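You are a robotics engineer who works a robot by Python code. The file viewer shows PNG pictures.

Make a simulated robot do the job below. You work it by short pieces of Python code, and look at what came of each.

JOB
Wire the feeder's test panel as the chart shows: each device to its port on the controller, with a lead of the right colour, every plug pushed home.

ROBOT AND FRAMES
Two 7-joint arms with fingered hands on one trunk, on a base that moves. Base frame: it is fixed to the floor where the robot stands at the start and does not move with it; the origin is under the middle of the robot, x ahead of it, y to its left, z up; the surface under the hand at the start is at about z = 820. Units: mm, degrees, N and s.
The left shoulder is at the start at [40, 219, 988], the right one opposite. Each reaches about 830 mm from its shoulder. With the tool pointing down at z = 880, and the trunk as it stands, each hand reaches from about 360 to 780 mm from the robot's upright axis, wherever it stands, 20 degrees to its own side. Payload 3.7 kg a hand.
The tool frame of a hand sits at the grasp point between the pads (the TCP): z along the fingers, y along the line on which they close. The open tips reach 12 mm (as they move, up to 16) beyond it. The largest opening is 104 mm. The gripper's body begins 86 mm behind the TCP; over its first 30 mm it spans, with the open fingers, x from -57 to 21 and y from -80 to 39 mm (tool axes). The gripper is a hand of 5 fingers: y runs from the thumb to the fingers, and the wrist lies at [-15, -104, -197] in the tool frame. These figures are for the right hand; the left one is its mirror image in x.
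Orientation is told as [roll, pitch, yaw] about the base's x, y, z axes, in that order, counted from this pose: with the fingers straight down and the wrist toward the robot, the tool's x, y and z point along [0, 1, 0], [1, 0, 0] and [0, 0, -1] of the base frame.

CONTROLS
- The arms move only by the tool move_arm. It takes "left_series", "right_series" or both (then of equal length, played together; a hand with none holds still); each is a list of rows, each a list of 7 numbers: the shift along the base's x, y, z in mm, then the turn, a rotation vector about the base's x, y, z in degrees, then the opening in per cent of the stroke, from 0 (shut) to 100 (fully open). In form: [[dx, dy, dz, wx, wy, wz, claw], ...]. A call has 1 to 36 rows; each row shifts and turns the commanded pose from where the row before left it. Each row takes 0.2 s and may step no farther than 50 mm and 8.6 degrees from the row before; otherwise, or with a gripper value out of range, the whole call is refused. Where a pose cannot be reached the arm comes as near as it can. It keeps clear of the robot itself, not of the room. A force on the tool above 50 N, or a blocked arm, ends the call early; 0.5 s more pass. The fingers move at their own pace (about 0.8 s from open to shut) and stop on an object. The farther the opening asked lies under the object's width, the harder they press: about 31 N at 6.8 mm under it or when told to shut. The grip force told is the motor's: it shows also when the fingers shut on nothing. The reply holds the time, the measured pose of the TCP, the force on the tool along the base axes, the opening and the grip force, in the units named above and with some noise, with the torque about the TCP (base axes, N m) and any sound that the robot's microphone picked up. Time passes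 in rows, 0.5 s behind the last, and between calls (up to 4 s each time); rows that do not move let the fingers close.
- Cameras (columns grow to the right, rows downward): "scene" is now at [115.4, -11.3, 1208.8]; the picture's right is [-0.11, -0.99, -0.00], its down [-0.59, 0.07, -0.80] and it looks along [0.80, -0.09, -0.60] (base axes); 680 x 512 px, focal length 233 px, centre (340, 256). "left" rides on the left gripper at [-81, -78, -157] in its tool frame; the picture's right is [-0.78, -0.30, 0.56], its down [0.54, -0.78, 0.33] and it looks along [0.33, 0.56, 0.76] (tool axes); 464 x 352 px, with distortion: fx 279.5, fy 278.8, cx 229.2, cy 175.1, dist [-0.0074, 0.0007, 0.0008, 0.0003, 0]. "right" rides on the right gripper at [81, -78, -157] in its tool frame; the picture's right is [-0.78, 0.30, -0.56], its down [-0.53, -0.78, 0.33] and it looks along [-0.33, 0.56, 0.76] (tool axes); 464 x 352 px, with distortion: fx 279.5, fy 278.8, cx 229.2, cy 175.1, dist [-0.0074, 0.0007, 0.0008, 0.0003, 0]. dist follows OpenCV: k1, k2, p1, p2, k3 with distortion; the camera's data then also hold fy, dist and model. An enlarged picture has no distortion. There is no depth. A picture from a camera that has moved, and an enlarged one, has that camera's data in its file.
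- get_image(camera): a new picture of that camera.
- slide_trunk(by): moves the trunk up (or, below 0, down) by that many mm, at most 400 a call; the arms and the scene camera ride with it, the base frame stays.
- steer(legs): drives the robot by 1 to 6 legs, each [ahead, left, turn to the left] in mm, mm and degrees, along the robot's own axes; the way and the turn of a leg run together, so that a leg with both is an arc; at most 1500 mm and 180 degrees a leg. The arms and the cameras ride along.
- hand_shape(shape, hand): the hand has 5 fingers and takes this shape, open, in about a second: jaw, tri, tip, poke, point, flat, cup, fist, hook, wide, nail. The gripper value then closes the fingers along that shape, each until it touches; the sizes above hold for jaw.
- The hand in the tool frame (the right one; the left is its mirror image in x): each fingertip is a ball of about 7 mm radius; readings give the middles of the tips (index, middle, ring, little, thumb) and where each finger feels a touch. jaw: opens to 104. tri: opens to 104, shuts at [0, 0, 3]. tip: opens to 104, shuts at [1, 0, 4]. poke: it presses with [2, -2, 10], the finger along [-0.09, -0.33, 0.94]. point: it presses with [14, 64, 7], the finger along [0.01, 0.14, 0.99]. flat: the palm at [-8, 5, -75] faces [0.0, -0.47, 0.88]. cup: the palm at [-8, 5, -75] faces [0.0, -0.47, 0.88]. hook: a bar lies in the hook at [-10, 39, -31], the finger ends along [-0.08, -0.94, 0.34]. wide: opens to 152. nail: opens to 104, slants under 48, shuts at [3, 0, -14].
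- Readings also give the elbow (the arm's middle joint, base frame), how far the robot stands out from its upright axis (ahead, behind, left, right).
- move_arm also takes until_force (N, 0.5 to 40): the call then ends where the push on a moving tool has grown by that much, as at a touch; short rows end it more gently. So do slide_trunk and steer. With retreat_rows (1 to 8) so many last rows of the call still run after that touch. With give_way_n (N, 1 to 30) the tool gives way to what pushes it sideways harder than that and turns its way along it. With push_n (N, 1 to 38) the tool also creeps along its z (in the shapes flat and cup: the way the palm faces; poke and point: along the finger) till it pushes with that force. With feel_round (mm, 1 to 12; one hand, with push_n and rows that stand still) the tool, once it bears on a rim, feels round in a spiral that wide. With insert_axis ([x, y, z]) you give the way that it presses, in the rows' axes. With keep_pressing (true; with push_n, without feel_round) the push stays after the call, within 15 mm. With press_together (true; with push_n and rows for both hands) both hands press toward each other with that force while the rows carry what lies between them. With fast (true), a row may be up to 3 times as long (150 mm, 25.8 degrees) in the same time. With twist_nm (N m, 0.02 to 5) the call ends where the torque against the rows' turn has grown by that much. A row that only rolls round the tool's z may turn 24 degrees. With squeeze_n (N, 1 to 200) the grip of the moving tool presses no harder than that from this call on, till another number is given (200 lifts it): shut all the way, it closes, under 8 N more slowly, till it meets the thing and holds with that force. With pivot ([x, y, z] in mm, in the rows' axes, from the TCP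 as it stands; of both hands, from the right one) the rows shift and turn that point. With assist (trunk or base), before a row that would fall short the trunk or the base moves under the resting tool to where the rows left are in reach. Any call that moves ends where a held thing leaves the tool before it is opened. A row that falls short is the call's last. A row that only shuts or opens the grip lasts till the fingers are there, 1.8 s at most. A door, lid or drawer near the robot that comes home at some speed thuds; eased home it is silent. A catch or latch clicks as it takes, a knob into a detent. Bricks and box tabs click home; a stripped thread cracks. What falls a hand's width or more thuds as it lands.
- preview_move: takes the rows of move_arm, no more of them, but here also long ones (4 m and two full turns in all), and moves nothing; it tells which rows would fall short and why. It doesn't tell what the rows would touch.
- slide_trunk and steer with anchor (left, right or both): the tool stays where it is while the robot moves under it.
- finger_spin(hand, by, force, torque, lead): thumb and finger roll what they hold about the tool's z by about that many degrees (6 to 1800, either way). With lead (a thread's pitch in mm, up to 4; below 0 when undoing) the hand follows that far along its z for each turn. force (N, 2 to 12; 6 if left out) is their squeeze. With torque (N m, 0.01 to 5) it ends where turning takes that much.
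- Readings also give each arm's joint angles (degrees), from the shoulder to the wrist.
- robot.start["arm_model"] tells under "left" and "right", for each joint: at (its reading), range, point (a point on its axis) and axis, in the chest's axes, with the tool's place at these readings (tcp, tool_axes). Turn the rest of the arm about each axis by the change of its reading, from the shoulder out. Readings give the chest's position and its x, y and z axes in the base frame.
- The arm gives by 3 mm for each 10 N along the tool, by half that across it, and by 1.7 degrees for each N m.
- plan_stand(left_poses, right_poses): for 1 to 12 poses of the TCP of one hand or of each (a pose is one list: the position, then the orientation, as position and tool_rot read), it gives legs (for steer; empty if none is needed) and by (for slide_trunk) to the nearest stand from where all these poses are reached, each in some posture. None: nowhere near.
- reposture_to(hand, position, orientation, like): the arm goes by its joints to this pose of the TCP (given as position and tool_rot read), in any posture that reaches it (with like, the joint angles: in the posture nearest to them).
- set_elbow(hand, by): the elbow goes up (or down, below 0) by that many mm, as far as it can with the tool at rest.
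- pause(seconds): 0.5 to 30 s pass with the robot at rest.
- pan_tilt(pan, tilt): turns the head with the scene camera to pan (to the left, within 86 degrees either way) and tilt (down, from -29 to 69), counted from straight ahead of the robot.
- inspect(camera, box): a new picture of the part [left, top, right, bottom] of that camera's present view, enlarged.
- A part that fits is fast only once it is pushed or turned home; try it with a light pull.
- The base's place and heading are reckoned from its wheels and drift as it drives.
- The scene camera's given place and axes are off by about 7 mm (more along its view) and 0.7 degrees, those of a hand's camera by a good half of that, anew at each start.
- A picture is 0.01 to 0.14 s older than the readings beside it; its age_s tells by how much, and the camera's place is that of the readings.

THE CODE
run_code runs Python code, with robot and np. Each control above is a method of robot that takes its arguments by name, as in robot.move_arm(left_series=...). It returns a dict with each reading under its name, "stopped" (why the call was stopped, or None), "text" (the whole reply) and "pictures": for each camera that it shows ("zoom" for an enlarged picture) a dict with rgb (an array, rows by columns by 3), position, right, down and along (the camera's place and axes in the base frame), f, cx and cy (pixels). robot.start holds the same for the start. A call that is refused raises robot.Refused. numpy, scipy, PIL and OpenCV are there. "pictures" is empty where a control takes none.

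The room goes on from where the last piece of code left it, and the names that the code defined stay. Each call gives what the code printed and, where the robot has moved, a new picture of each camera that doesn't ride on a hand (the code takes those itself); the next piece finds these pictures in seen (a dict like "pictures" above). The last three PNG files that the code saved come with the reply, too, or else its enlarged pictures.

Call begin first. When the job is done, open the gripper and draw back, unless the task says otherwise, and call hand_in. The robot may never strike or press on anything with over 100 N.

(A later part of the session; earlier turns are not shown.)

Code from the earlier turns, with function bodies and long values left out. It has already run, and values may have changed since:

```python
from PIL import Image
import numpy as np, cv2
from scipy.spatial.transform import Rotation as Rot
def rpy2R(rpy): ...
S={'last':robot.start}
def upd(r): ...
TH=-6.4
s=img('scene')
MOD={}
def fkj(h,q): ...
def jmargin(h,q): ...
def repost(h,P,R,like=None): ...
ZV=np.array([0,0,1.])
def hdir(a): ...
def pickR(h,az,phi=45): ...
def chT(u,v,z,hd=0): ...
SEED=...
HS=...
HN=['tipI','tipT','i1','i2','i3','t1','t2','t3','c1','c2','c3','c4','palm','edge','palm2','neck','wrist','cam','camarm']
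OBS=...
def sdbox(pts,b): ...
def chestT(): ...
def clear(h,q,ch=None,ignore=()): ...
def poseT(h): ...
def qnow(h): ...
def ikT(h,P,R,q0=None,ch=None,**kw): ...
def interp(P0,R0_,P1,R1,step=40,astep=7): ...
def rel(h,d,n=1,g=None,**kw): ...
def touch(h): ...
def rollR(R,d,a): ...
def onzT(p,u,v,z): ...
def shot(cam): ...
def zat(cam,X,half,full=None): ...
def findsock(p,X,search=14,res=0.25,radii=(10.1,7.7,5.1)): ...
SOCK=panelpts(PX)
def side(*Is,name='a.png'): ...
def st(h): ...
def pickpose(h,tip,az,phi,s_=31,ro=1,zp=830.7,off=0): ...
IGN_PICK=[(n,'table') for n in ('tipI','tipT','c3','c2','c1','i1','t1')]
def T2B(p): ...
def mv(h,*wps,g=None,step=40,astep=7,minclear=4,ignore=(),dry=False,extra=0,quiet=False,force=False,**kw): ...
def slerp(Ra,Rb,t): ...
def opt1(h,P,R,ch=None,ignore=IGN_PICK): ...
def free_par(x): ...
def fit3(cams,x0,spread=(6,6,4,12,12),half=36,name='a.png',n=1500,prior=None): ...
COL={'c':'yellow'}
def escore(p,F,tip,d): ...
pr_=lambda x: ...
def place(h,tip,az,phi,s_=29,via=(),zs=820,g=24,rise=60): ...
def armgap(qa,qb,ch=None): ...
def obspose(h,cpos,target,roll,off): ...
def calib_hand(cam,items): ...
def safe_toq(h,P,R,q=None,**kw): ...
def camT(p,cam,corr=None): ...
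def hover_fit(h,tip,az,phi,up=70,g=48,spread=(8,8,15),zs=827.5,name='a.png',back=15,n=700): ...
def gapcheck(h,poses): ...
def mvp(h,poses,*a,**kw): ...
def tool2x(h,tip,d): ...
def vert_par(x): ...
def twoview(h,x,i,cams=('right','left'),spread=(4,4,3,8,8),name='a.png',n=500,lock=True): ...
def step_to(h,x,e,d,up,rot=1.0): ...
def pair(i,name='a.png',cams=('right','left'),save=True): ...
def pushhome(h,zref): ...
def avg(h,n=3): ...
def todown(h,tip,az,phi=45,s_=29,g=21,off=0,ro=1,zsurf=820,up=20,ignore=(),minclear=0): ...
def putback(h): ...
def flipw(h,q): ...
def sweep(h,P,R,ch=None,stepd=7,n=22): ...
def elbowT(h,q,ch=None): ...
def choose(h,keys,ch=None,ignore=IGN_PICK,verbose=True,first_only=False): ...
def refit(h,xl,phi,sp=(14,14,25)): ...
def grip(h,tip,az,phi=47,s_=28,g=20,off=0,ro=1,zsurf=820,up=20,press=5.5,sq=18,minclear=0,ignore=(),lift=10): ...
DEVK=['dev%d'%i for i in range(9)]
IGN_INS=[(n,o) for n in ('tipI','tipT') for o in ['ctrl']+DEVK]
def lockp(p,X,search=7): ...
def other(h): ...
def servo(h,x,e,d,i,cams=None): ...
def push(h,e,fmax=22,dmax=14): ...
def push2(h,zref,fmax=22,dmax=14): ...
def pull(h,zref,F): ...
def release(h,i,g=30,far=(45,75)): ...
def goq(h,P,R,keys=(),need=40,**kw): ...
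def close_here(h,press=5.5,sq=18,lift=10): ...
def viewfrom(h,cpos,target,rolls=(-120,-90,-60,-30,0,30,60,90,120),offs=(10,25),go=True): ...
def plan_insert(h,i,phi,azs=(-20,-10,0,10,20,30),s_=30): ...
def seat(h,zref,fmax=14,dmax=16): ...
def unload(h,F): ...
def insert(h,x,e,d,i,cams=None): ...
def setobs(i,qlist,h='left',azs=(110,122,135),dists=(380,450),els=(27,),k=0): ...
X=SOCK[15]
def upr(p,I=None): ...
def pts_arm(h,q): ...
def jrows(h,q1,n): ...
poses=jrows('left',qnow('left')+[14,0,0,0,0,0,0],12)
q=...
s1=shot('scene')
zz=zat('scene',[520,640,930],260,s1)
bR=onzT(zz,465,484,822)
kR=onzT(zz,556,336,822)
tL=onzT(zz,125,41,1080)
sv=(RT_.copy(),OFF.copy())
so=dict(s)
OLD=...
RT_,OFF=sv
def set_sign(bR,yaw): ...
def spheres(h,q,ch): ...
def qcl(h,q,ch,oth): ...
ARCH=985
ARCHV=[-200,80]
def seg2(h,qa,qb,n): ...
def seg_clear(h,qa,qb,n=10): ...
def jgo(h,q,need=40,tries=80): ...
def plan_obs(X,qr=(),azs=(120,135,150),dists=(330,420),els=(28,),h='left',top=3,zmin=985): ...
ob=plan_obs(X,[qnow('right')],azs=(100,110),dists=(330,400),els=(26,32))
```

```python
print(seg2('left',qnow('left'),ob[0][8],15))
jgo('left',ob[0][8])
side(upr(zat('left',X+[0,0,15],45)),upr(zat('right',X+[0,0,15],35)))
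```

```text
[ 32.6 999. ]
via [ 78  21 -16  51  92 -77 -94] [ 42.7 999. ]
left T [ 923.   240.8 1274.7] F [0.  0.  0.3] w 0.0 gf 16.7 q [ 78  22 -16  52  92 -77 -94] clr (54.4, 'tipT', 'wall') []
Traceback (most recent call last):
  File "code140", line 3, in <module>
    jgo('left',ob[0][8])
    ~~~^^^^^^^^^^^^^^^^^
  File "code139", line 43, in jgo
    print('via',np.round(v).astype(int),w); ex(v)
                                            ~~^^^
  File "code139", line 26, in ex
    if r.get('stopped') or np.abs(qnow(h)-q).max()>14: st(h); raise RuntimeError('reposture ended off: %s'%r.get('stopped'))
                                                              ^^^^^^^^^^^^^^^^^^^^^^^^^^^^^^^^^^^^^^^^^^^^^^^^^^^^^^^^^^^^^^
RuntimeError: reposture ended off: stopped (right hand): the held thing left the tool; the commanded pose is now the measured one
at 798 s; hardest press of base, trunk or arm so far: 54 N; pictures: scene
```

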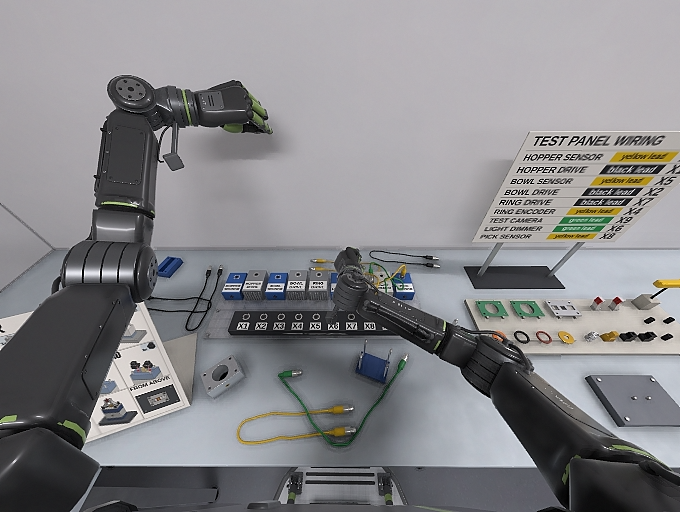

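```python
st('right'); P=poseT('right')[0]
mv('right',(P+[-10,15,40],None),(P+[-50,50,110],None),g=10,step=15,until_force=5)
side(upr(zat('left',[830,-30,880],130)),upr(zat('right',[840,-30,890],110)))
```

```text
right T [831.6  12.7 916.4] F [-0.   0.1  0.1] w 0.1 gf 8.7 q [ 45  14 -66  89 -15 -73   8] clr (36.5, 'tipT', 'dev6') []
sim err 0.0 jm 21 dj 2 (47.4, 'tipT', 'dev6') [ 51   6 -64 102 -11 -94   0]
right T [ 781.3   60.5 1026.3] F [ 0.7  0.6 -0.8] w 11.6 gf 0.1 q [ 51   6 -64 103 -12 -94   0] clr (85.7, 'fore', 'post3') []
at 804 s; hardest press of base, trunk or arm so far: 54 N; pictures: scene, a.png
```

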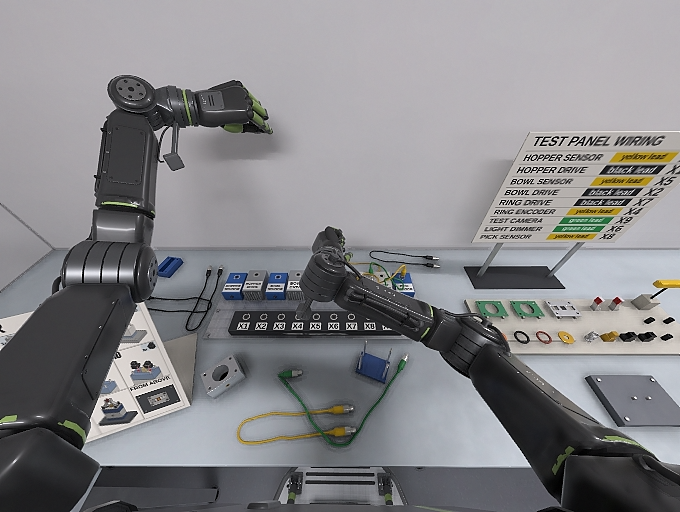

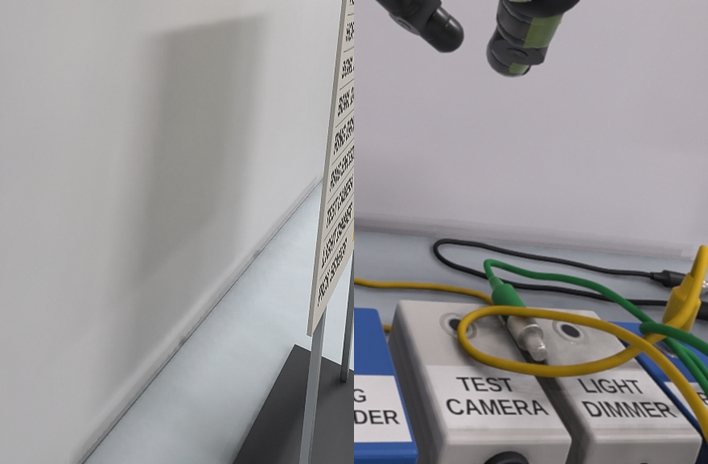

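```python
PARKL=np.array([120,75,-85,105,105,-75,35.])
print(seg2('left',qnow('left'),PARKL,30)); jgo('left',PARKL)
goq('right',[620,-280,1120],pickR('right',70,55))
side(zat('scene',[800,-40,890],110)['rgb'],name='a.png')
upd(robot.pan_tilt(pan=50,tilt=55)); s1=shot('scene'); side(s1['rgb'],name='b.png'); upd(robot.pan_tilt(pan=0,tilt=45));
```

```text
[ 54.3 999. ]
left T [ 680.3  366.8 1264.7] F [0.4 0.2 0.4] w 0.0 gf 16.1 q [114  75 -78 105 104 -77  36] clr (195.9, 'tipT', 'sign') []
right T [ 619.6 -279.8 1120. ] F [0.6 0.3 0.4] w 11.6 gf 0.1 q [ 140  109 -119  129   84  -65   56] clr (187.9, 'i2', 'chart') []
at 815 s; hardest press of base, trunk or arm so far: 54 N; pictures: scene, a.png, b.png
```

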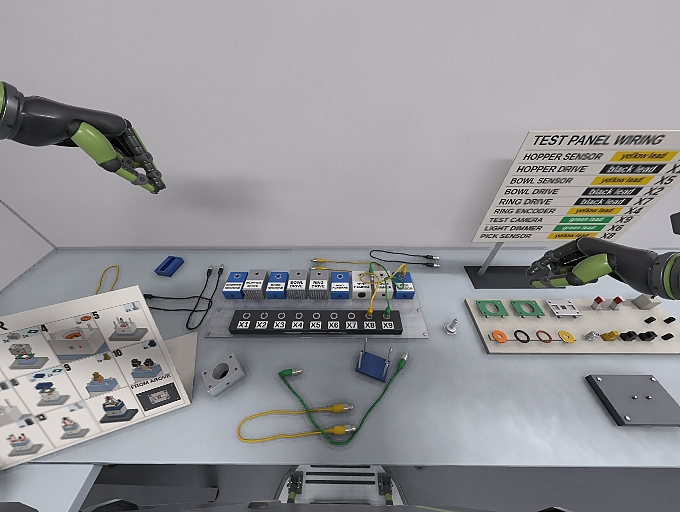

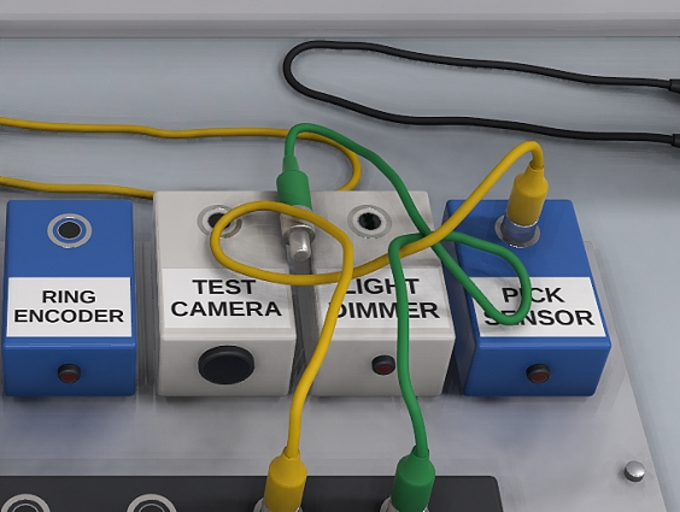

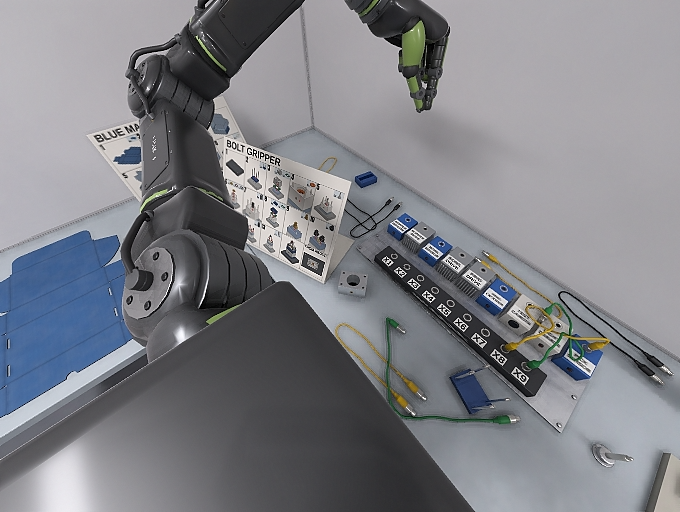

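```python
h='right'; COL['c']='green'; R=pickR(h,178,97); pin=np.array([850,-25,880.])
q=choose(h,[(pin+[0,0,130],R),(pin,R),(pin+[40,0,10],R),(pin+[20,-20,140],R),(np.array([600,-150,980.]),pickR(h,160,85)),(np.array([520,-160,835.]),pickR(h,150,80))])
jgo(h,q); mv(h,(pin+[10,-15,95],R),g=48,extra=2)
xf,ov=fit3(['right','scene'],[812,-25,878,180,-5],spread=(10,5,5,10,15),n=2500)
t,d=free_par(xf); print([t-d*s_ for s_ in (30,36,42)])
```

```text
Traceback (most recent call last):
  File "code139", line 27, in jgo
    e0=seg2(h,q0,q0,1); e1=seg2(h,q,q,1)
                           ~~~~^^^^^^^^^
  File "code139", line 19, in seg2
    oth=qnow(other(h)); ch=chestT(); v=np.array([qcl(h,qa+(qb-qa)*t,ch,oth) for t in np.linspace(0,1,n)]); return v.min(0)
                                                 ~~~^^^^^^^^^^^^^^^^^^^^^^^
  File "code139", line 15, in qcl
    hard=min(min((sdbox(Xs,b)-rs).min() for b in OBS.values()),armgap(*((q,oth) if h=='left' else (oth,q)),ch)[0]-10)
                                                               ~~~~~~^^^^^^^^^^^^^^^^^^^^^^^^^^^^^^^^^^^^^^^^^
  File "code66", line 5, in armgap
    D=np.linalg.norm(A[:,None]-B[None],axis=2)-ra[:,None]-rb[None]; i,j=np.unravel_index(np.argmin(D),D.shape); return round(float(D[i,j])),na[i],nb[j]
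                                                                                                                       ~~~~~^^^^^^^^^^^^^^^
ValueError: cannot convert float NaN to integer
at 815 s; hardest press of base, trunk or arm so far: 54 N; pictures: none, as the robot has not moved
```

```python
for ch,nm in ((chestT(),'now'),(chT(285,60,1228),'closer')):
    for az,phi in ((178,90),(178,100),(178,112),(160,95),(160,105),(0,90),(0,75)):
        R=pickR(h,az,phi); print(nm,az,phi,opt1(h,pin,R,ch),[m for m,q,c in opt1(h,pin+[20,0,100],R,ch)])
```

```text
now 178 90 [(16, [71, 6, -57, 18, 92, -76, -86], (-2.7, 'tipI', 'dev6'))] [6]
now 178 100 [(41, [63, 18, -60, 47, 90, -65, -76], (-2.6, 'tipT', 'dev7'))] [41]
now 178 112 [(48, [58, 25, -61, 64, 83, -54, -72], (-2.4, 'tipT', 'dev7'))] [48]
now 160 95 [(46, [69, 23, -78, 54, 97, -52, -51], (-2.6, 'tipT', 'dev7'))] [45]
now 160 105 [(51, [72, 28, -88, 66, 89, -39, -42], (-2.6, 'tipT', 'dev7'))] [51]
now 0 90 [] []
now 0 75 [(19, [79, -4, -109, 42, -117, 91, -32], (-2.6, 'tipT', 'dev6'))] [19]
closer 178 90 [(44, [62, 21, -63, 55, 93, -71, -66], (-2.7, 'tipI', 'dev6'))] [41]
closer 178 100 [(50, [59, 27, -63, 68, 87, -62, -63], (-2.6, 'tipT', 'dev7'))] [52]
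closer 178 112 [(55, [55, 32, -65, 81, 78, -51, -59], (-2.4, 'tipT', 'dev7'))] [55]
closer 160 95 [(54, [69, 31, -83, 73, 91, -47, -37], (-2.7, 'tipT', 'dev7'))] [53]
closer 160 105 [(57, [71, 34, -90, 83, 76, -39, -25], (-2.6, 'tipT', 'dev7'))] [57]
closer 0 90 [(17, [81, -6, -111, 42, -105, 98, -40], (-2.7, 'tipT', 'dev6'))] [8]
closer 0 75 [(21, [84, 1, -115, 62, -111, 94, -18], (-2.6, 'tipT', 'dev6'))] [18]
at 815 s; hardest press of base, trunk or arm so far: 54 N; pictures: none, as the robot has not moved
```

```python
import inspect as _ins
p=shot('scene'); I=Image.fromarray(p['rgb']).resize((1360,1024),Image.LANCZOS); I.save('a.png')
z=zat('scene',[[690,-150,860],[850,100,900],[850,-150,1000]],30); Image.fromarray(z['rgb']).resize((1020,768),Image.LANCZOS).save('b.png')
```

```text
at 815 s; hardest press of base, trunk or arm so far: 54 N; pictures: a.png, b.png
```

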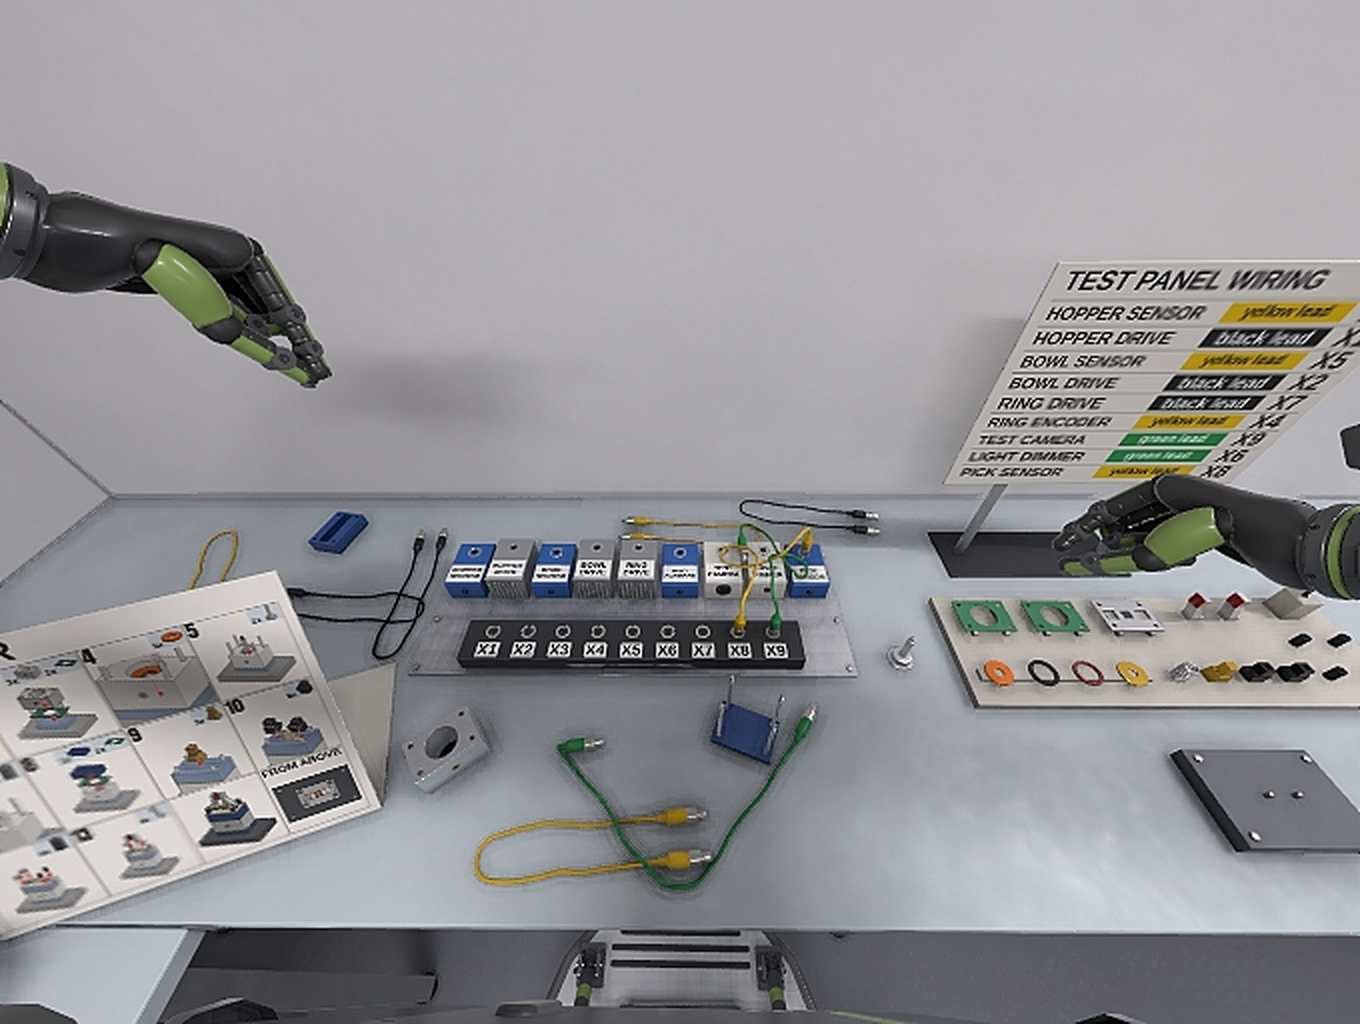

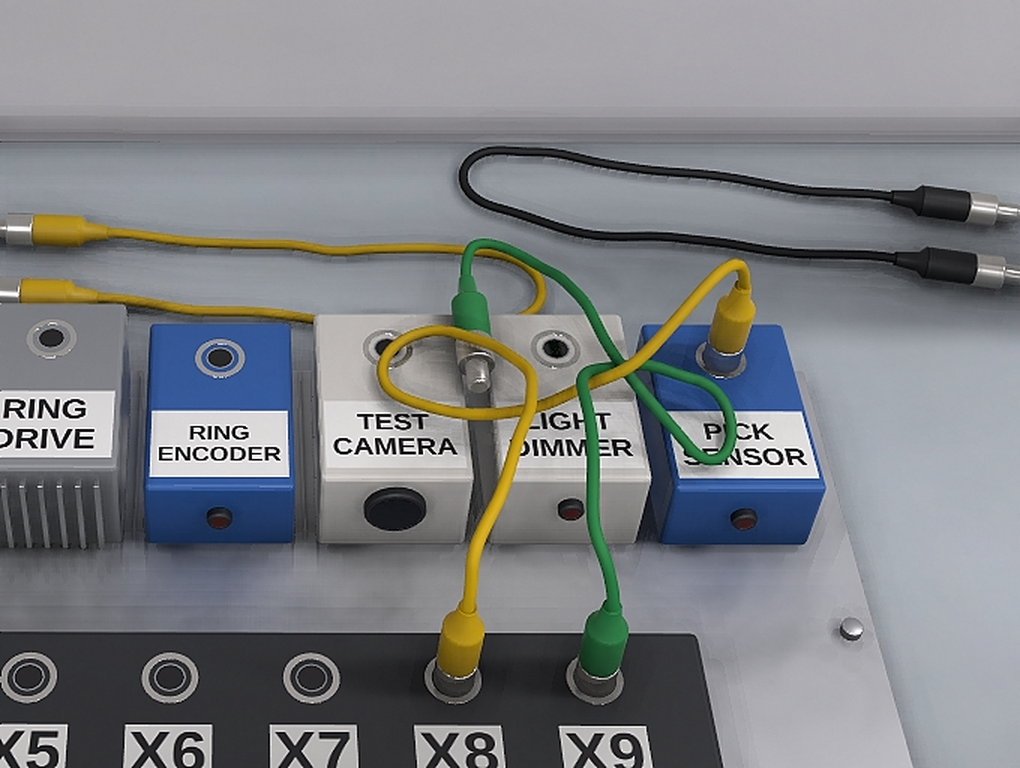

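```python
h='right'
print(chestT()[0]); st('right'); st('left')
tipg=np.array([812,-25.]); 
for ch in (None,chT(280,60,1227),chT(280,60,1180)):
  for az,phi in ((178,100),(178,108),(165,100)):
    P,R=pickpose(h,tipg,178,phi,s_=40,zp=881)
    R=rollR(R,ZV,az-178)
    keys=[(P+[-10,0,90],R),(P,R),(P+[20,0,15],R),(P+[0,0,110],R)]
    print(None if ch is None else ch[0],az,phi); q=choose(h,keys,ch)
```

```text
[ 233.6   70.8 1229.1]
right T [ 619.6 -279.8 1119.9] F [0.7 0.6 0. ] w 11.6 gf 0.1 q [ 140  109 -119  129   84  -65   56] clr (187.9, 'i2', 'chart') []
left T [ 679.8  366.  1265.7] F [-0.6  0.9 -0.2] w 0.0 gf 16.4 q [117  75 -82 104 105 -76  35] clr (197.0, 'tipT', 'sign') []
None 178 100
choose 103 [ 69  22 -58  59  88 -73 -64] -> [ 72  21 -57  56  89 -75 -65] jm,j6,cl,dj (34, 67, 87, 12)
choose 103 [ 76  25 -72  59 100 -67 -65] -> [ 78  23 -72  56 101 -69 -66] jm,j6,cl,dj (34, 61, 87, 12)
None 178 108
choose 103 [ 74  30 -73  70  94 -59 -62] -> [ 76  29 -72  67  95 -61 -63] jm,j6,cl,dj (45, 52, 112, 9)
choose 103 [ 66  27 -58  70  84 -67 -62] -> [ 69  26 -58  67  85 -68 -63] jm,j6,cl,dj (42, 59, 112, 9)
None 165 100
choose 103 [ 75  28 -73  68  91 -60 -45] -> [ 77  27 -73  65  92 -62 -46] jm,j6,cl,dj (43, 53, 109, 9)
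choose 103 [ 67  25 -58  68  80 -68 -46] -> [ 70  24 -58  65  81 -70 -47] jm,j6,cl,dj (41, 60, 109, 9)
[ 280.   60. 1227.] 178 100
choose 103 [ 65  28 -58  76  86 -72 -54] -> [ 68  27 -58  73  87 -74 -54] jm,j6,cl,dj (41, 64, 87, 8)
choose 103 [ 73  31 -73  76  96 -64 -54] -> [ 76  30 -72  73  97 -66 -54] jm,j6,cl,dj (47, 57, 87, 8)
[ 280.   60. 1227.] 178 108
choose 103 [ 72  35 -73  85  89 -57 -51] -> [ 74  34 -73  82  91 -59 -52] jm,j6,cl,dj (52, 49, 106, 7)
choose 103 [ 81  36 -88  85  98 -49 -52] -> [ 83  35 -87  82 100 -51 -53] jm,j6,cl,dj (53, 42, 102, 7)
[ 280.   60. 1227.] 165 100
choose 103 [ 73  34 -74  83  86 -59 -34] -> [ 75  32 -73  80  87 -61 -35] jm,j6,cl,dj (50, 51, 107, 7)
choose 103 [ 82  35 -88  83  94 -51 -34] -> [ 84  34 -87  80  97 -53 -36] jm,j6,cl,dj (51, 43, 103, 7)
[ 280.   60. 1180.] 178 100
choose 103 [ 70  28 -57  77  87 -76 -51] -> [ 73  27 -57  74  88 -78 -51] jm,j6,cl,dj (37, 69, 87, 6)
choose 103 [ 78  32 -71  77  97 -68 -51] -> [ 80  30 -71  74  99 -70 -52] jm,j6,cl,dj (45, 61, 87, 6)
[ 280.   60. 1180.] 178 108
choose 103 [ 76  35 -72  86  91 -62 -49] -> [ 79  34 -71  83  93 -64 -50] jm,j6,cl,dj (51, 54, 103, 6)
choose 103 [ 68  32 -58  86  82 -70 -49] -> [ 70  31 -57  83  84 -72 -50] jm,j6,cl,dj (43, 62, 108, 6)
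[ 280.   60. 1180.] 165 100
choose 103 [ 77  34 -72  84  88 -64 -32] -> [ 80  32 -71  81  90 -66 -34] jm,j6,cl,dj (49, 55, 104, 6)
choose 103 [ 87  35 -86  84  97 -55 -33] -> [ 88  34 -85  81  99 -58 -34] jm,j6,cl,dj (53, 47, 100, 6)
at 815 s; hardest press of base, trunk or arm so far: 54 N; pictures: none, as the robot has not moved
```

```python
P,R=pickpose(h,tipg,178,100,s_=40,zp=881)
keys=[(P+[-10,0,130],R),(P,R),(P+[20,0,15],R),(P+[0,0,110],R)]
q=choose(h,keys); jgo(h,q); rel(h,[0,0,0],g=40)
z=zat('right',[[770,-130,880],[880,30,880]],10); upr(z).resize((928,704) if upr(z).width>upr(z).height else (704,928),Image.LANCZOS).save('a.png')
z2=zat('scene',[[770,-130,880],[880,30,930]],10); Image.fromarray(z2['rgb']).resize((1020,768),Image.LANCZOS).save('b.png')
```

```text
choose 103 [ 73  23 -57  60  89 -77 -61] -> [ 72  21 -57  56  89 -75 -65] jm,j6,cl,dj (34, 67, 87, 12)
choose 103 [ 79  26 -71  60 100 -70 -62] -> [ 78  23 -72  56 100 -69 -66] jm,j6,cl,dj (34, 61, 87, 12)
via [106  50 -88  98  93 -52 -10] [94.9 18.7]
right T [ 841.5  -26.3 1013.2] F [-0.2  0.2 -1.2] w 11.6 gf 0.0 q [ 72  23 -54  62  87 -78 -61] clr (105.1, 'c3', 'wall') []
at 821 s; hardest press of base, trunk or arm so far: 54 N; pictures: scene, a.png, b.png
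```

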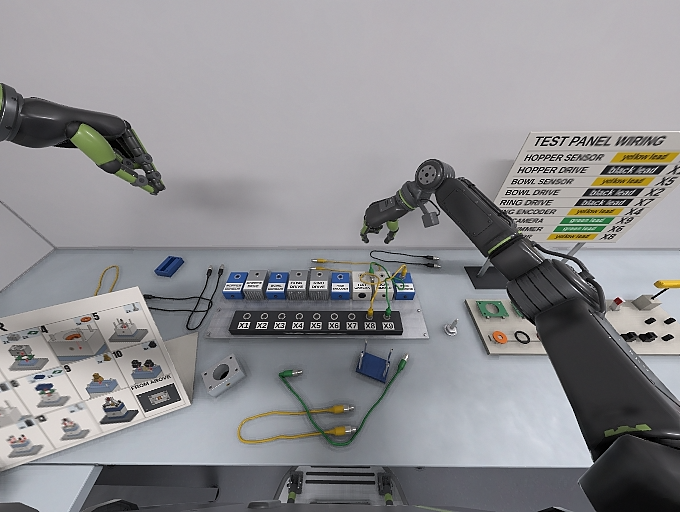

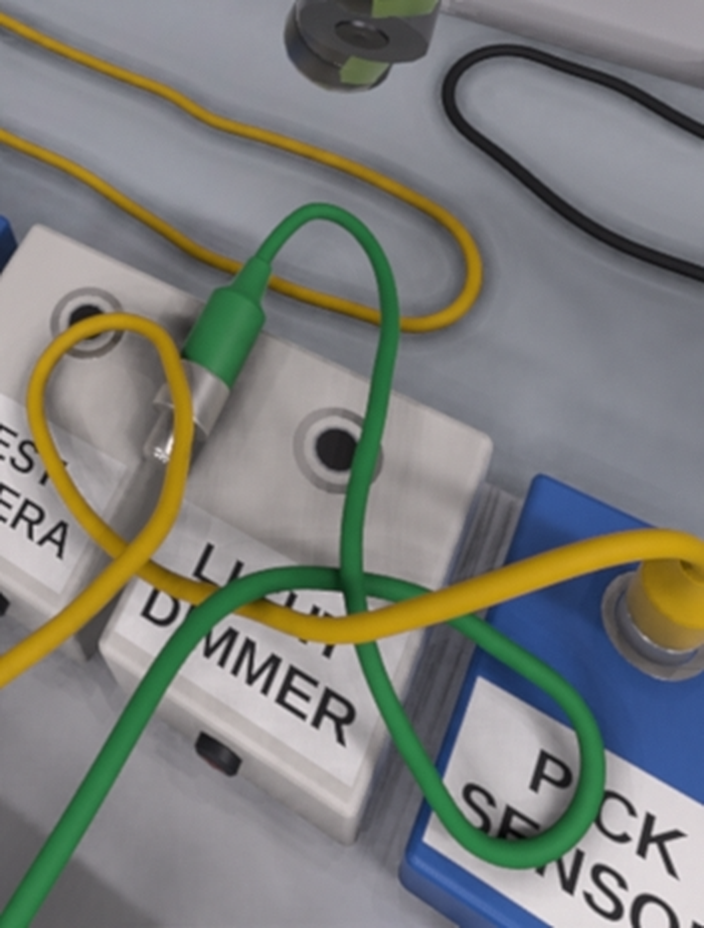

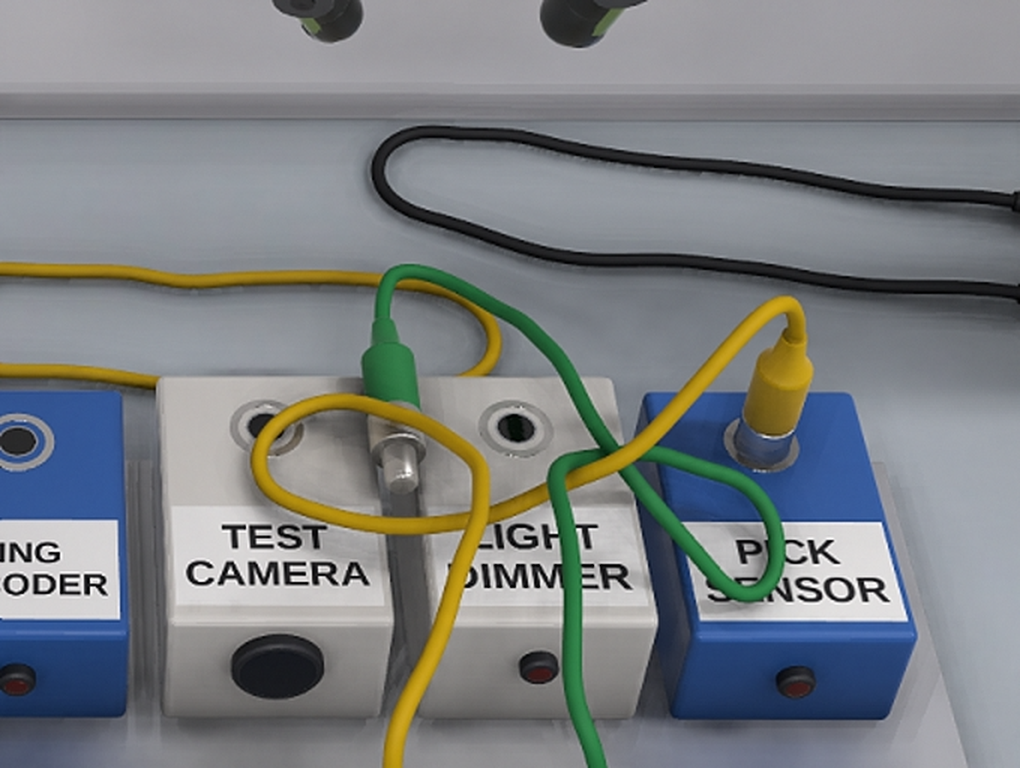

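```python
COL['c']='green'
x,ov=fit3(('right','scene'),[812,-25,877,180,0],spread=(6,4,3,8,8))
pz=zat('right',SOCK[16],25); print(findsock(pz,SOCK[16])[:2], SOCK[16])
pz=zat('scene',SOCK[16],25); print(findsock(pz,SOCK[16])[:2])
print(S['last']['right_fingertips'])
```

```text
fit3 [810.5 -25.1 880.2 180.3  -0.7] 0.54
(array([835.1, -57.4, 872.2]), 0.4032415449619293) [833.8 -58.5 872.2]
(array([833.8, -58.6, 872.2]), 0.4784128665924072)
[[1.3, 27.7, 3.9], [-8.0, -3.3, -48.3], [-24.5, -7.3, -55.7], [-36.8, -7.1, -61.8], [-0.2, -28.4, 3.0]]
at 821 s; hardest press of base, trunk or arm so far: 54 N; pictures: a.png
```

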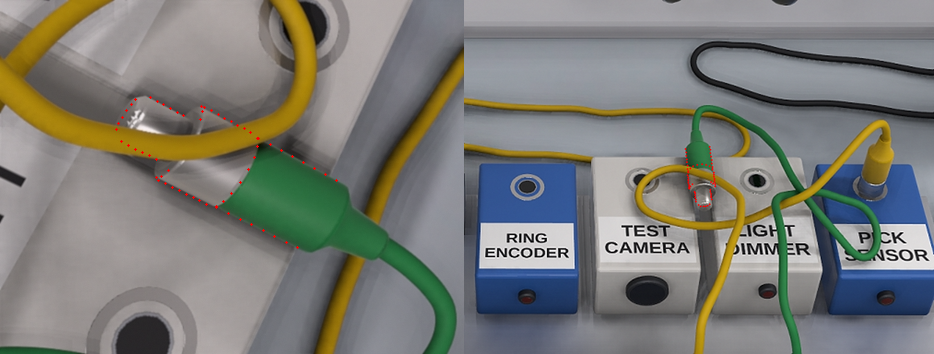

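```python
IGN_DEV=IGN_INS+[(n,k) for n in ('i1','t1') for k in DEVK]
def shut(h,press=6,sq=16,sq0=6,pre=4):
    g=S['g'+h]; rows=[[0,0,0,0,0,0,float(g)]]*pre+[[0]*7]*5
    r=upd(robot.move_arm(**{h+'_series':rows},squeeze_n=sq0,push_n=press,insert_axis=[0,0,-1])); S['g'+h]=0; w1=r[h+'_grip_width']
    F=RT_.T@np.array(r[h+'_wrist_force']); z=poseT(h)[0][2]
    r=rel(h,[0,0,0],g=0,n=4,squeeze_n=sq); print('  shut w',w1,r[h+'_grip_width'],'F',F,'z %.1f'%z,touch(h)); return r[h+'_grip_width']
def grip2(h,tip,az,phi=50,s_=29,g=20,off=0,ro=2,zsurf=820,up=20,press=6,sq=16,minclear=0,ignore=(),lift=10):
    P,e=todown(h,tip,az,phi=phi,s_=s_,g=g,off=off,ro=ro,zsurf=zsurf,up=up,ignore=ignore,minclear=minclear)
    if e[2]>2.5: print('TOO HIGH'); return 0
    shut(h,press,sq)
    if lift: rel(h,[0,0,lift],n=2); print('  lifted',avg(h,1))
    return S['last'][h+'_grip_width']
w=grip2(h,[811.5,-24.3],180,phi=100,s_=35,zsurf=872.2,ignore=IGN_DEV,lift=6)
side(upr(zat('right',poseT(h)[0],45)),zat('scene',poseT(h)[0],60)['rgb'])
```

```text
down err [ 0.5  2.  -1.8] None True F [ 0.3 -0.8  1. ]
  shut w 2.2 1.8 F [0.3 0.9 6.9] z 884.6 [[2.4, 8.7, 9.0], None, None, None, [0.0, -7.5, 5.5]]
  lifted w 3.0 gf 8.2 tips [[1.7, 10.1, 4.7], [0.3, -12.6, 3.3]] touch [[1.7, 6.4, 6.8], [1.6, -6.7, 6.2]]
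at 831 s; hardest press of base, trunk or arm so far: 54 N; pictures: scene, a.png
```

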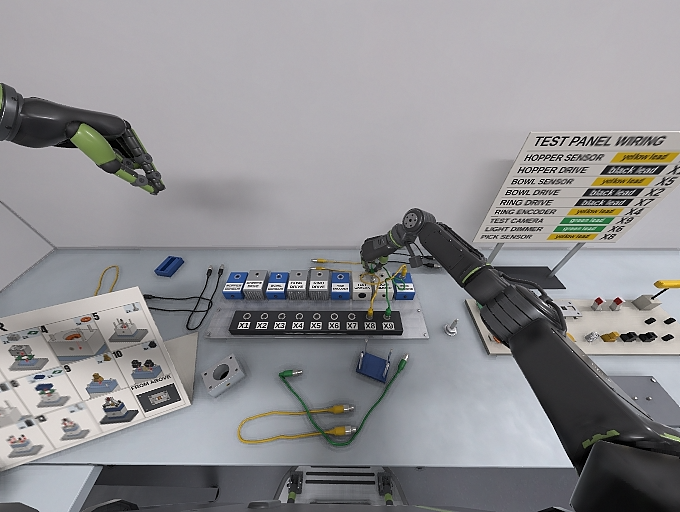

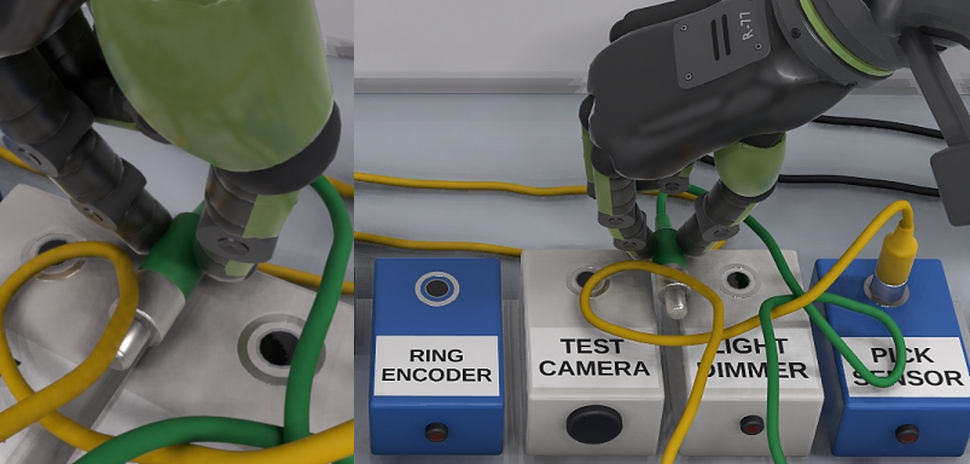

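```python
rel(h,[12,0,2],n=3); print(avg(h,1))
side(upr(zat('right',poseT(h)[0],45)),zat('scene',poseT(h)[0],60)['rgb'])
```

```text
w 3.1 gf 8.2 tips [[1.7, 10.1, 4.7], [0.3, -12.6, 3.3]] touch [[1.9, 6.6, 6.1], [0.9, -7.1, 5.6]]
at 832 s; hardest press of base, trunk or arm so far: 54 N; pictures: scene, a.png
```

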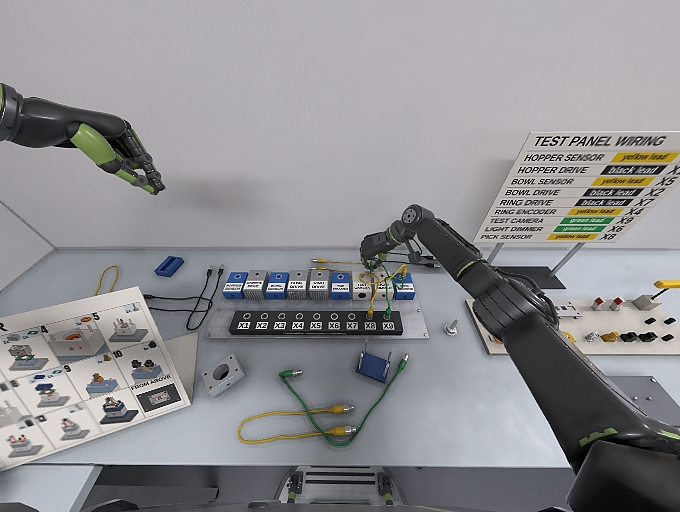

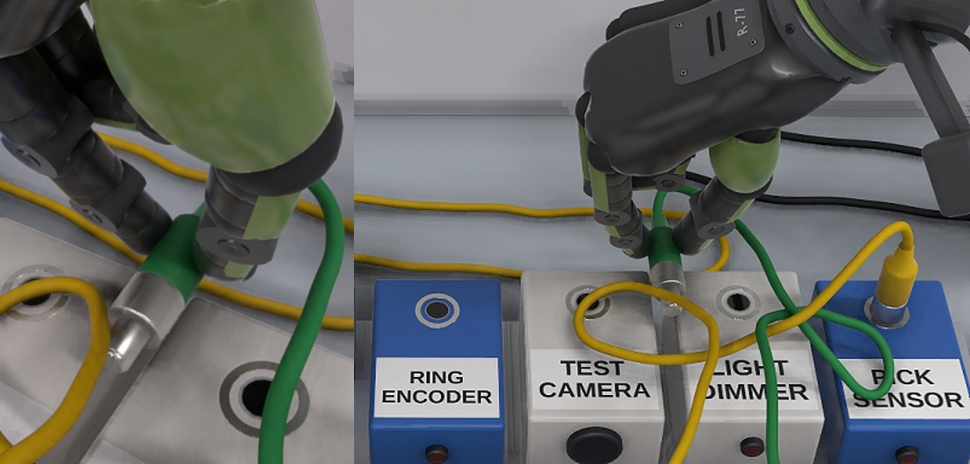

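```python
for tip in ([610,140],[520,-140],[560,-170],[790,-225],[740,-220]):
    for az in (45,70,90,120,150):
        o1=opt1(h,*pickpose(h,tip,az,50)); o2=opt1(h,*pickpose(h,tip,az,100,s_=35))
        f=lambda o:(o[0][0],o[0][1][5],o[0][1][6],o[0][2]) if o else None
        print(tip,az,f(o1),'|',f(o2))
```

```text
[610, 140] 45 (28, -80, 116, (11.0, 'palm', 'post0')) | (9, -106, 144, (22.1, 'i2', 'ctrl'))
[610, 140] 70 (27, -62, 94, (-26.4, 'palm2', 'post0')) | (11, -104, 122, (10.2, 'i1', 'ctrl'))
[610, 140] 90 (30, -49, 77, (-33.3, 'palm2', 'post1')) | (22, 86, -64, (-1.4, 'i1', 'ctrl'))
[610, 140] 120 (46, -36, 33, (-26.2, 'c3', 'ctrl')) | (32, -83, 52, (-11.6, 'i1', 'ctrl'))
[610, 140] 150 (43, -56, -17, (-26.2, 'c3', 'ctrl')) | (40, -65, 14, (-10.9, 'i1', 'ctrl'))
[520, -140] 45 (8, -33, 71, (27.0, 'c4', 'table')) | (8, -100, 46, (32.7, 'cam', 'post2'))
[520, -140] 70 (15, -35, 28, (27.0, 'c4', 'table')) | (4, -100, 88, (46.3, 'i2', 'table'))
[520, -140] 90 (24, -2, 67, (27.0, 'c4', 'table')) | (4, -80, 72, (46.3, 'i2', 'table'))
[520, -140] 120 (39, -36, -33, (27.0, 'c4', 'table')) | (8, -51, 45, (46.3, 'i2', 'table'))
[520, -140] 150 (46, -69, -42, (10.8, 'palm2', 'spindle')) | (16, -33, -1, (46.3, 'i2', 'table'))
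[560, -170] 45 (11, -38, 64, (27.0, 'c4', 'table')) | (12, -96, 38, (32.3, 'cam', 'post3'))
[560, -170] 70 (21, -40, 26, (27.0, 'c4', 'table')) | (9, -92, 87, (42.6, 'cam', 'post2'))
[560, -170] 90 (31, -15, 1, (27.0, 'c4', 'table')) | (10, -72, 70, (44.1, 'i2', 'spindle'))
[560, -170] 120 (49, -53, -29, (2.7, 'edge', 'spindle')) | (15, -44, 39, (25.1, 'c3', 'spindle'))
[560, -170] 150 (40, -75, -48, (-15.1, 'edge', 'spindle')) | (24, -31, -17, (30.6, 'tipI', 'plate'))
[790, -225] 45 (46, -40, 106, (3.8, 'c3', 'tray')) | (26, -89, 84, (38.8, 'c3', 'tray'))
[790, -225] 70 (63, -8, 51, (-3.0, 'c4', 'tray')) | (44, -71, 63, (36.4, 'c3', 'tray'))
[790, -225] 90 (58, -50, -12, (10.1, 'c4', 'tray')) | (57, -55, 42, (46.3, 'i2', 'table'))
[790, -225] 120 None | (67, -42, -9, (41.6, 'palm2', 'chart'))
[790, -225] 150 None | (58, -54, -65, (26.6, 'palm2', 'chart'))
[740, -220] 45 (37, -41, 111, (-14.4, 't2', 'spindle')) | (22, -93, 90, (15.3, 't2', 'spindle'))
[740, -220] 70 (52, -9, 76, (-7.8, 'c3', 'tray')) | (40, -75, 68, (12.8, 't2', 'spindle'))
[740, -220] 90 (64, -44, -7, (-8.1, 'c3', 'tray')) | (45, -58, 49, (19.0, 't2', 'spindle'))
[740, -220] 120 (31, -82, -45, (11.6, 'palm2', 'chartleg')) | (53, -42, 1, (36.4, 't2', 'spindle'))
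[740, -220] 150 None | (66, -49, -56, (34.4, 'i2', 'dev8'))
at 832 s; hardest press of base, trunk or arm so far: 54 N; pictures: none, as the robot has not moved
```

```python
rel(h,[12,0,6],n=2); rel(h,[0,-15,110],n=6); print(avg(h,1))
side(upr(zat('right',[[770,-130,880],[880,30,1000]],10)),zat('scene',[[700,-130,860],[880,30,1010]],10)['rgb'])
```

```text
w 3.1 gf 7.9 tips [[1.7, 10.1, 4.7], [2.8, -11.6, 3.4]] touch [[3.6, 4.9, 6.0], [2.8, -7.1, 7.1]]
at 835 s; hardest press of base, trunk or arm so far: 54 N; pictures: scene, a.png
```

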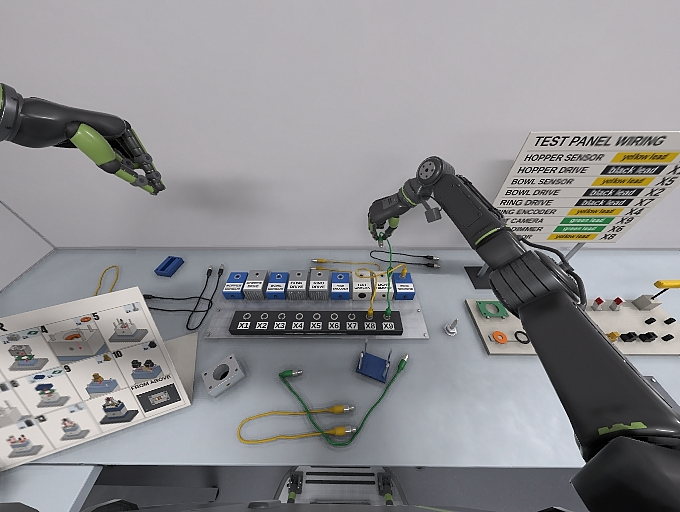

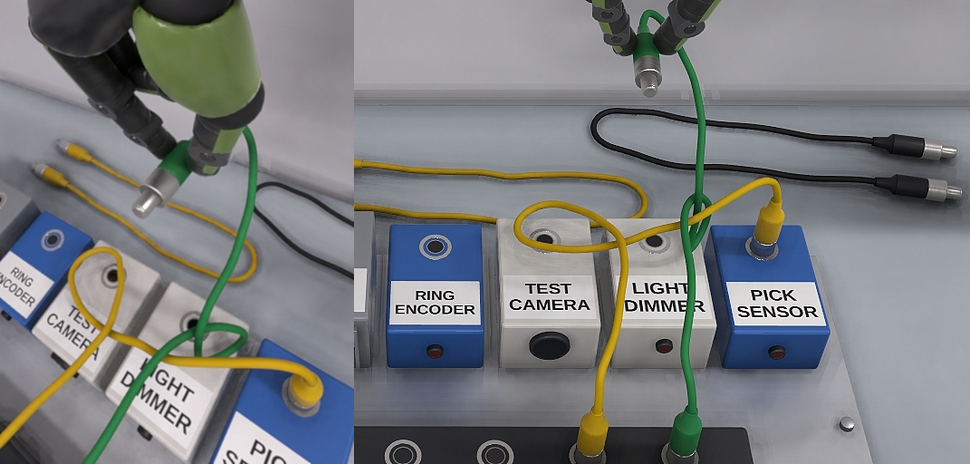

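```python
P0,R0=poseT(h)
Pp,Rp=pickpose(h,[520,-135],120,100,s_=35)
Rm=slerp(R0,Rp,0.5)
mv(h,(P0+[-10,-10,40],R0),([720,-110,1060],Rm),step=30,quiet=True); print(avg(h,1)); st(h)
side(upr(zat('right',[[690,-130,880],[880,30,900],poseT(h)[0]],10)),zat('scene',[[700,-130,860],[880,30,950],poseT(h)[0]],10)['rgb'])
```

```text
Traceback (most recent call last):
  File "code158", line 4, in <module>
    mv(h,(P0+[-10,-10,40],R0),([720,-110,1060],Rm),step=30,quiet=True); print(avg(h,1)); st(h)
    ~~^^^^^^^^^^^^^^^^^^^^^^^^^^^^^^^^^^^^^^^^^^^^^^^^^^^^^^^^^^^^^^^^
  File "code48", line 10, in mv
    return mvp(h,poses,g,minclear,ignore,dry,extra,quiet,force,**kw)
  File "code71", line 13, in mvp
    return _mvp(h,poses,*a,**kw)
  File "code48", line 19, in mvp
    if sim['clear'][0]<minclear or (not force and (sim['err']>2 or sim['jm']<2 or sim['dj']>50)): raise RuntimeError('not run: '+ss)
                                                                                                  ^^^^^^^^^^^^^^^^^^^^^^^^^^^^^^^^^^
RuntimeError: not run: sim err 154.3 jm 1 dj 83 (49.3, 'fore', 'chart') [  92    7  -48    3   78 -103  -68]
at 835 s; hardest press of base, trunk or arm so far: 54 N; pictures: none, as the robot has not moved
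```

```python
st(h)
for wp in ([(np.array([800,-70,1035]),slerp(R0,Rp,0.2)),(np.array([700,-110,1050]),Rm),(np.array([600,-150,990]),slerp(R0,Rp,0.8)),(Pp+[0,0,50],Rp),(Pp,Rp)],):
    for k in range(1,6):
        try: mv(h,*wp[:k],step=30,dry=True,ignore=IGN_PICK)
        except Exception as e: print(k,e)
```

```text
right T [ 870.3  -39.9 1003.9] F [-0.2  0.3 -0.2] w 3.1 gf 7.9 q [ 73  17 -51  47  84 -81 -72] clr (75.4, 'c3', 'wall') []
sim err 46.3 jm 2 dj 83 (54.1, 'fore', 'wall') [ 65  34 -48  82  81 -80 -44]
every row is in reach
sim err 46.3 jm 2 dj 83 (54.1, 'fore', 'wall') [ 56  52 -43 115  75 -78 -12]
every row is in reach
sim err 46.3 jm 2 dj 83 (54.1, 'fore', 'wall') [ 35  73 -40 140  57 -66  17]
every row is in reach
sim err 46.3 jm 1 dj 83 (54.1, 'fore', 'wall') [ 15  78 -55 143  18 -56  45]
every row is in reach
sim err 46.3 jm 1 dj 83 (46.4, 'i2', 'table') [ 11  73 -58 136   9 -52  47]
every row is in reach
at 835 s; hardest press of base, trunk or arm so far: 54 N; pictures: scene
```

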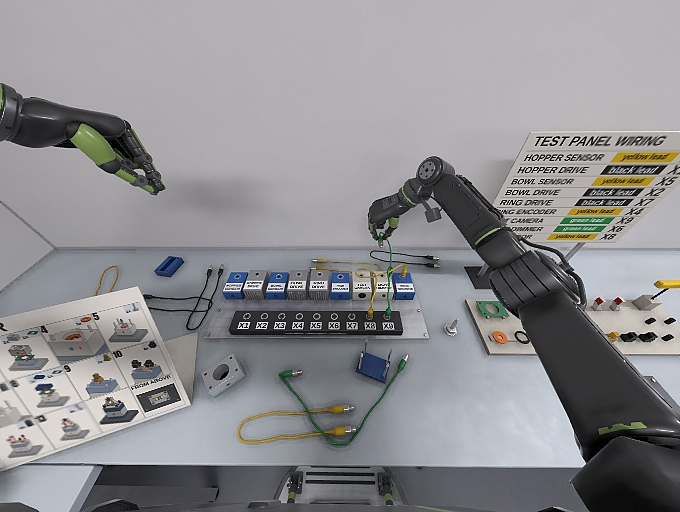

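```python
q=qnow(h); P0,R0=poseT(h)
print(ikT(h,P0,R0,q,margin=1))
c,C=chestT(); Pm,Rm_,_,_=fkj(h,q); print(c+C@Pm-P0)
for P,R in interp(P0,R0,np.array([800,-70,1035.]),slerp(R0,Rp,0.2),30,7):
    q,e=ikT(h,P,R,q,margin=1); print(P,np.round(q),e)
```

```text
(array([  86. ,    3.1,  -66.7,   23. ,   79.6, -113.9, -160.3]), np.float64(53.9490287020395))
[-1.1  2.2  2.4]
[ 856.2  -46.  1010.1] [  86.    4.  -65.   23.   81. -114. -157.] 36.66918666045435
[ 842.2  -52.  1016.3] [  85.    5.  -63.   23.   83. -113. -151.] 20.139842686956264
[ 828.1  -58.  1022.6] [  87.    3.  -62.   17.   83. -112. -149.] 0.03416703294098475
[ 814.1  -64.  1028.8] [  81.   12.  -58.   38.   87. -112. -133.] 0.19745315623648949
[ 800.  -70. 1035.] [  78.   18.  -55.   50.   89. -111. -121.] 0.10207923421333732
at 835 s; hardest press of base, trunk or arm so far: 54 N; pictures: none, as the robot has not moved
```

```python
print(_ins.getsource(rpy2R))
R0=np.array([[0,1,0],[1,0,0],[0,0,-1.]]).T
import types,builtins
used=set()
def walk(co):
    for n in co.co_names: used.add(n)
    for c in co.co_consts:
        if isinstance(c,types.CodeType): walk(c)
for k,v in list(globals().items()):
    if isinstance(v,types.FunctionType) and v.__code__.co_filename.startswith('code'): walk(v.__code__)
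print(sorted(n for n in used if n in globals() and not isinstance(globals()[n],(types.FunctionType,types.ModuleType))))
Pc,Rc_=poseT(h); print(ikT(h,Pc,Rc_,qnow(h),margin=1))
```

```text
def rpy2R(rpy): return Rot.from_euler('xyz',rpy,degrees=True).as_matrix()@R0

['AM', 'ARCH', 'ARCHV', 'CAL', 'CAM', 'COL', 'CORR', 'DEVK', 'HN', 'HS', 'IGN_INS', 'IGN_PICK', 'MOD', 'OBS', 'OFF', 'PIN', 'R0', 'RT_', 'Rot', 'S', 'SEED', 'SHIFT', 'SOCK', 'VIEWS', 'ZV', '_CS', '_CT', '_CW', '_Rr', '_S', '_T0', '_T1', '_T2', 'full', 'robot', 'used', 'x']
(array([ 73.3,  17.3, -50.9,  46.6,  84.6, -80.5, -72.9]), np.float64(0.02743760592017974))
at 835 s; hardest press of base, trunk or arm so far: 54 N; pictures: none, as the robot has not moved
```

```python
Pa,Ra=poseT(h)
Pp,Rp=pickpose(h,[530,-140],125,100,s_=35)
wp=[(np.array([835,-60,1040]),slerp(Ra,Rp,0.1)),(np.array([710,-110,1060]),slerp(Ra,Rp,0.5)),(np.array([610,-150,980]),slerp(Ra,Rp,0.8)),(Pp+[0,0,50],Rp),(Pp,Rp)]
mv(h,*wp,step=30,dry=True,ignore=IGN_PICK)
mv(h,*wp[:2],step=30,quiet=True); print(avg(h,1)); st(h)
side(upr(zat('right',[[690,-130,880],[880,30,900],poseT(h)[0]],10)),zat('scene',[[700,-130,860],[880,30,950],poseT(h)[0]],10)['rgb'])
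```

```text
sim err 0.1 jm 3 dj 11 (46.4, 'i2', 'table') [  9  73 -53 134  16 -47  37]
every row is in reach
w 3.1 gf 8.8 tips [[1.7, 10.1, 4.7], [0.6, -12.3, 3.6]] touch [[1.9, 5.4, 6.9], [1.7, -6.8, 5.5]]
right T [ 708.8 -110.  1059.1] F [ 0.   0.6 -0.4] w 3.1 gf 8.8 q [ 60  52 -46 112  78 -78 -15] clr (146.9, 'tipI', 'plug8') []
at 838 s; hardest press of base, trunk or arm so far: 54 N; pictures: scene, a.png
```

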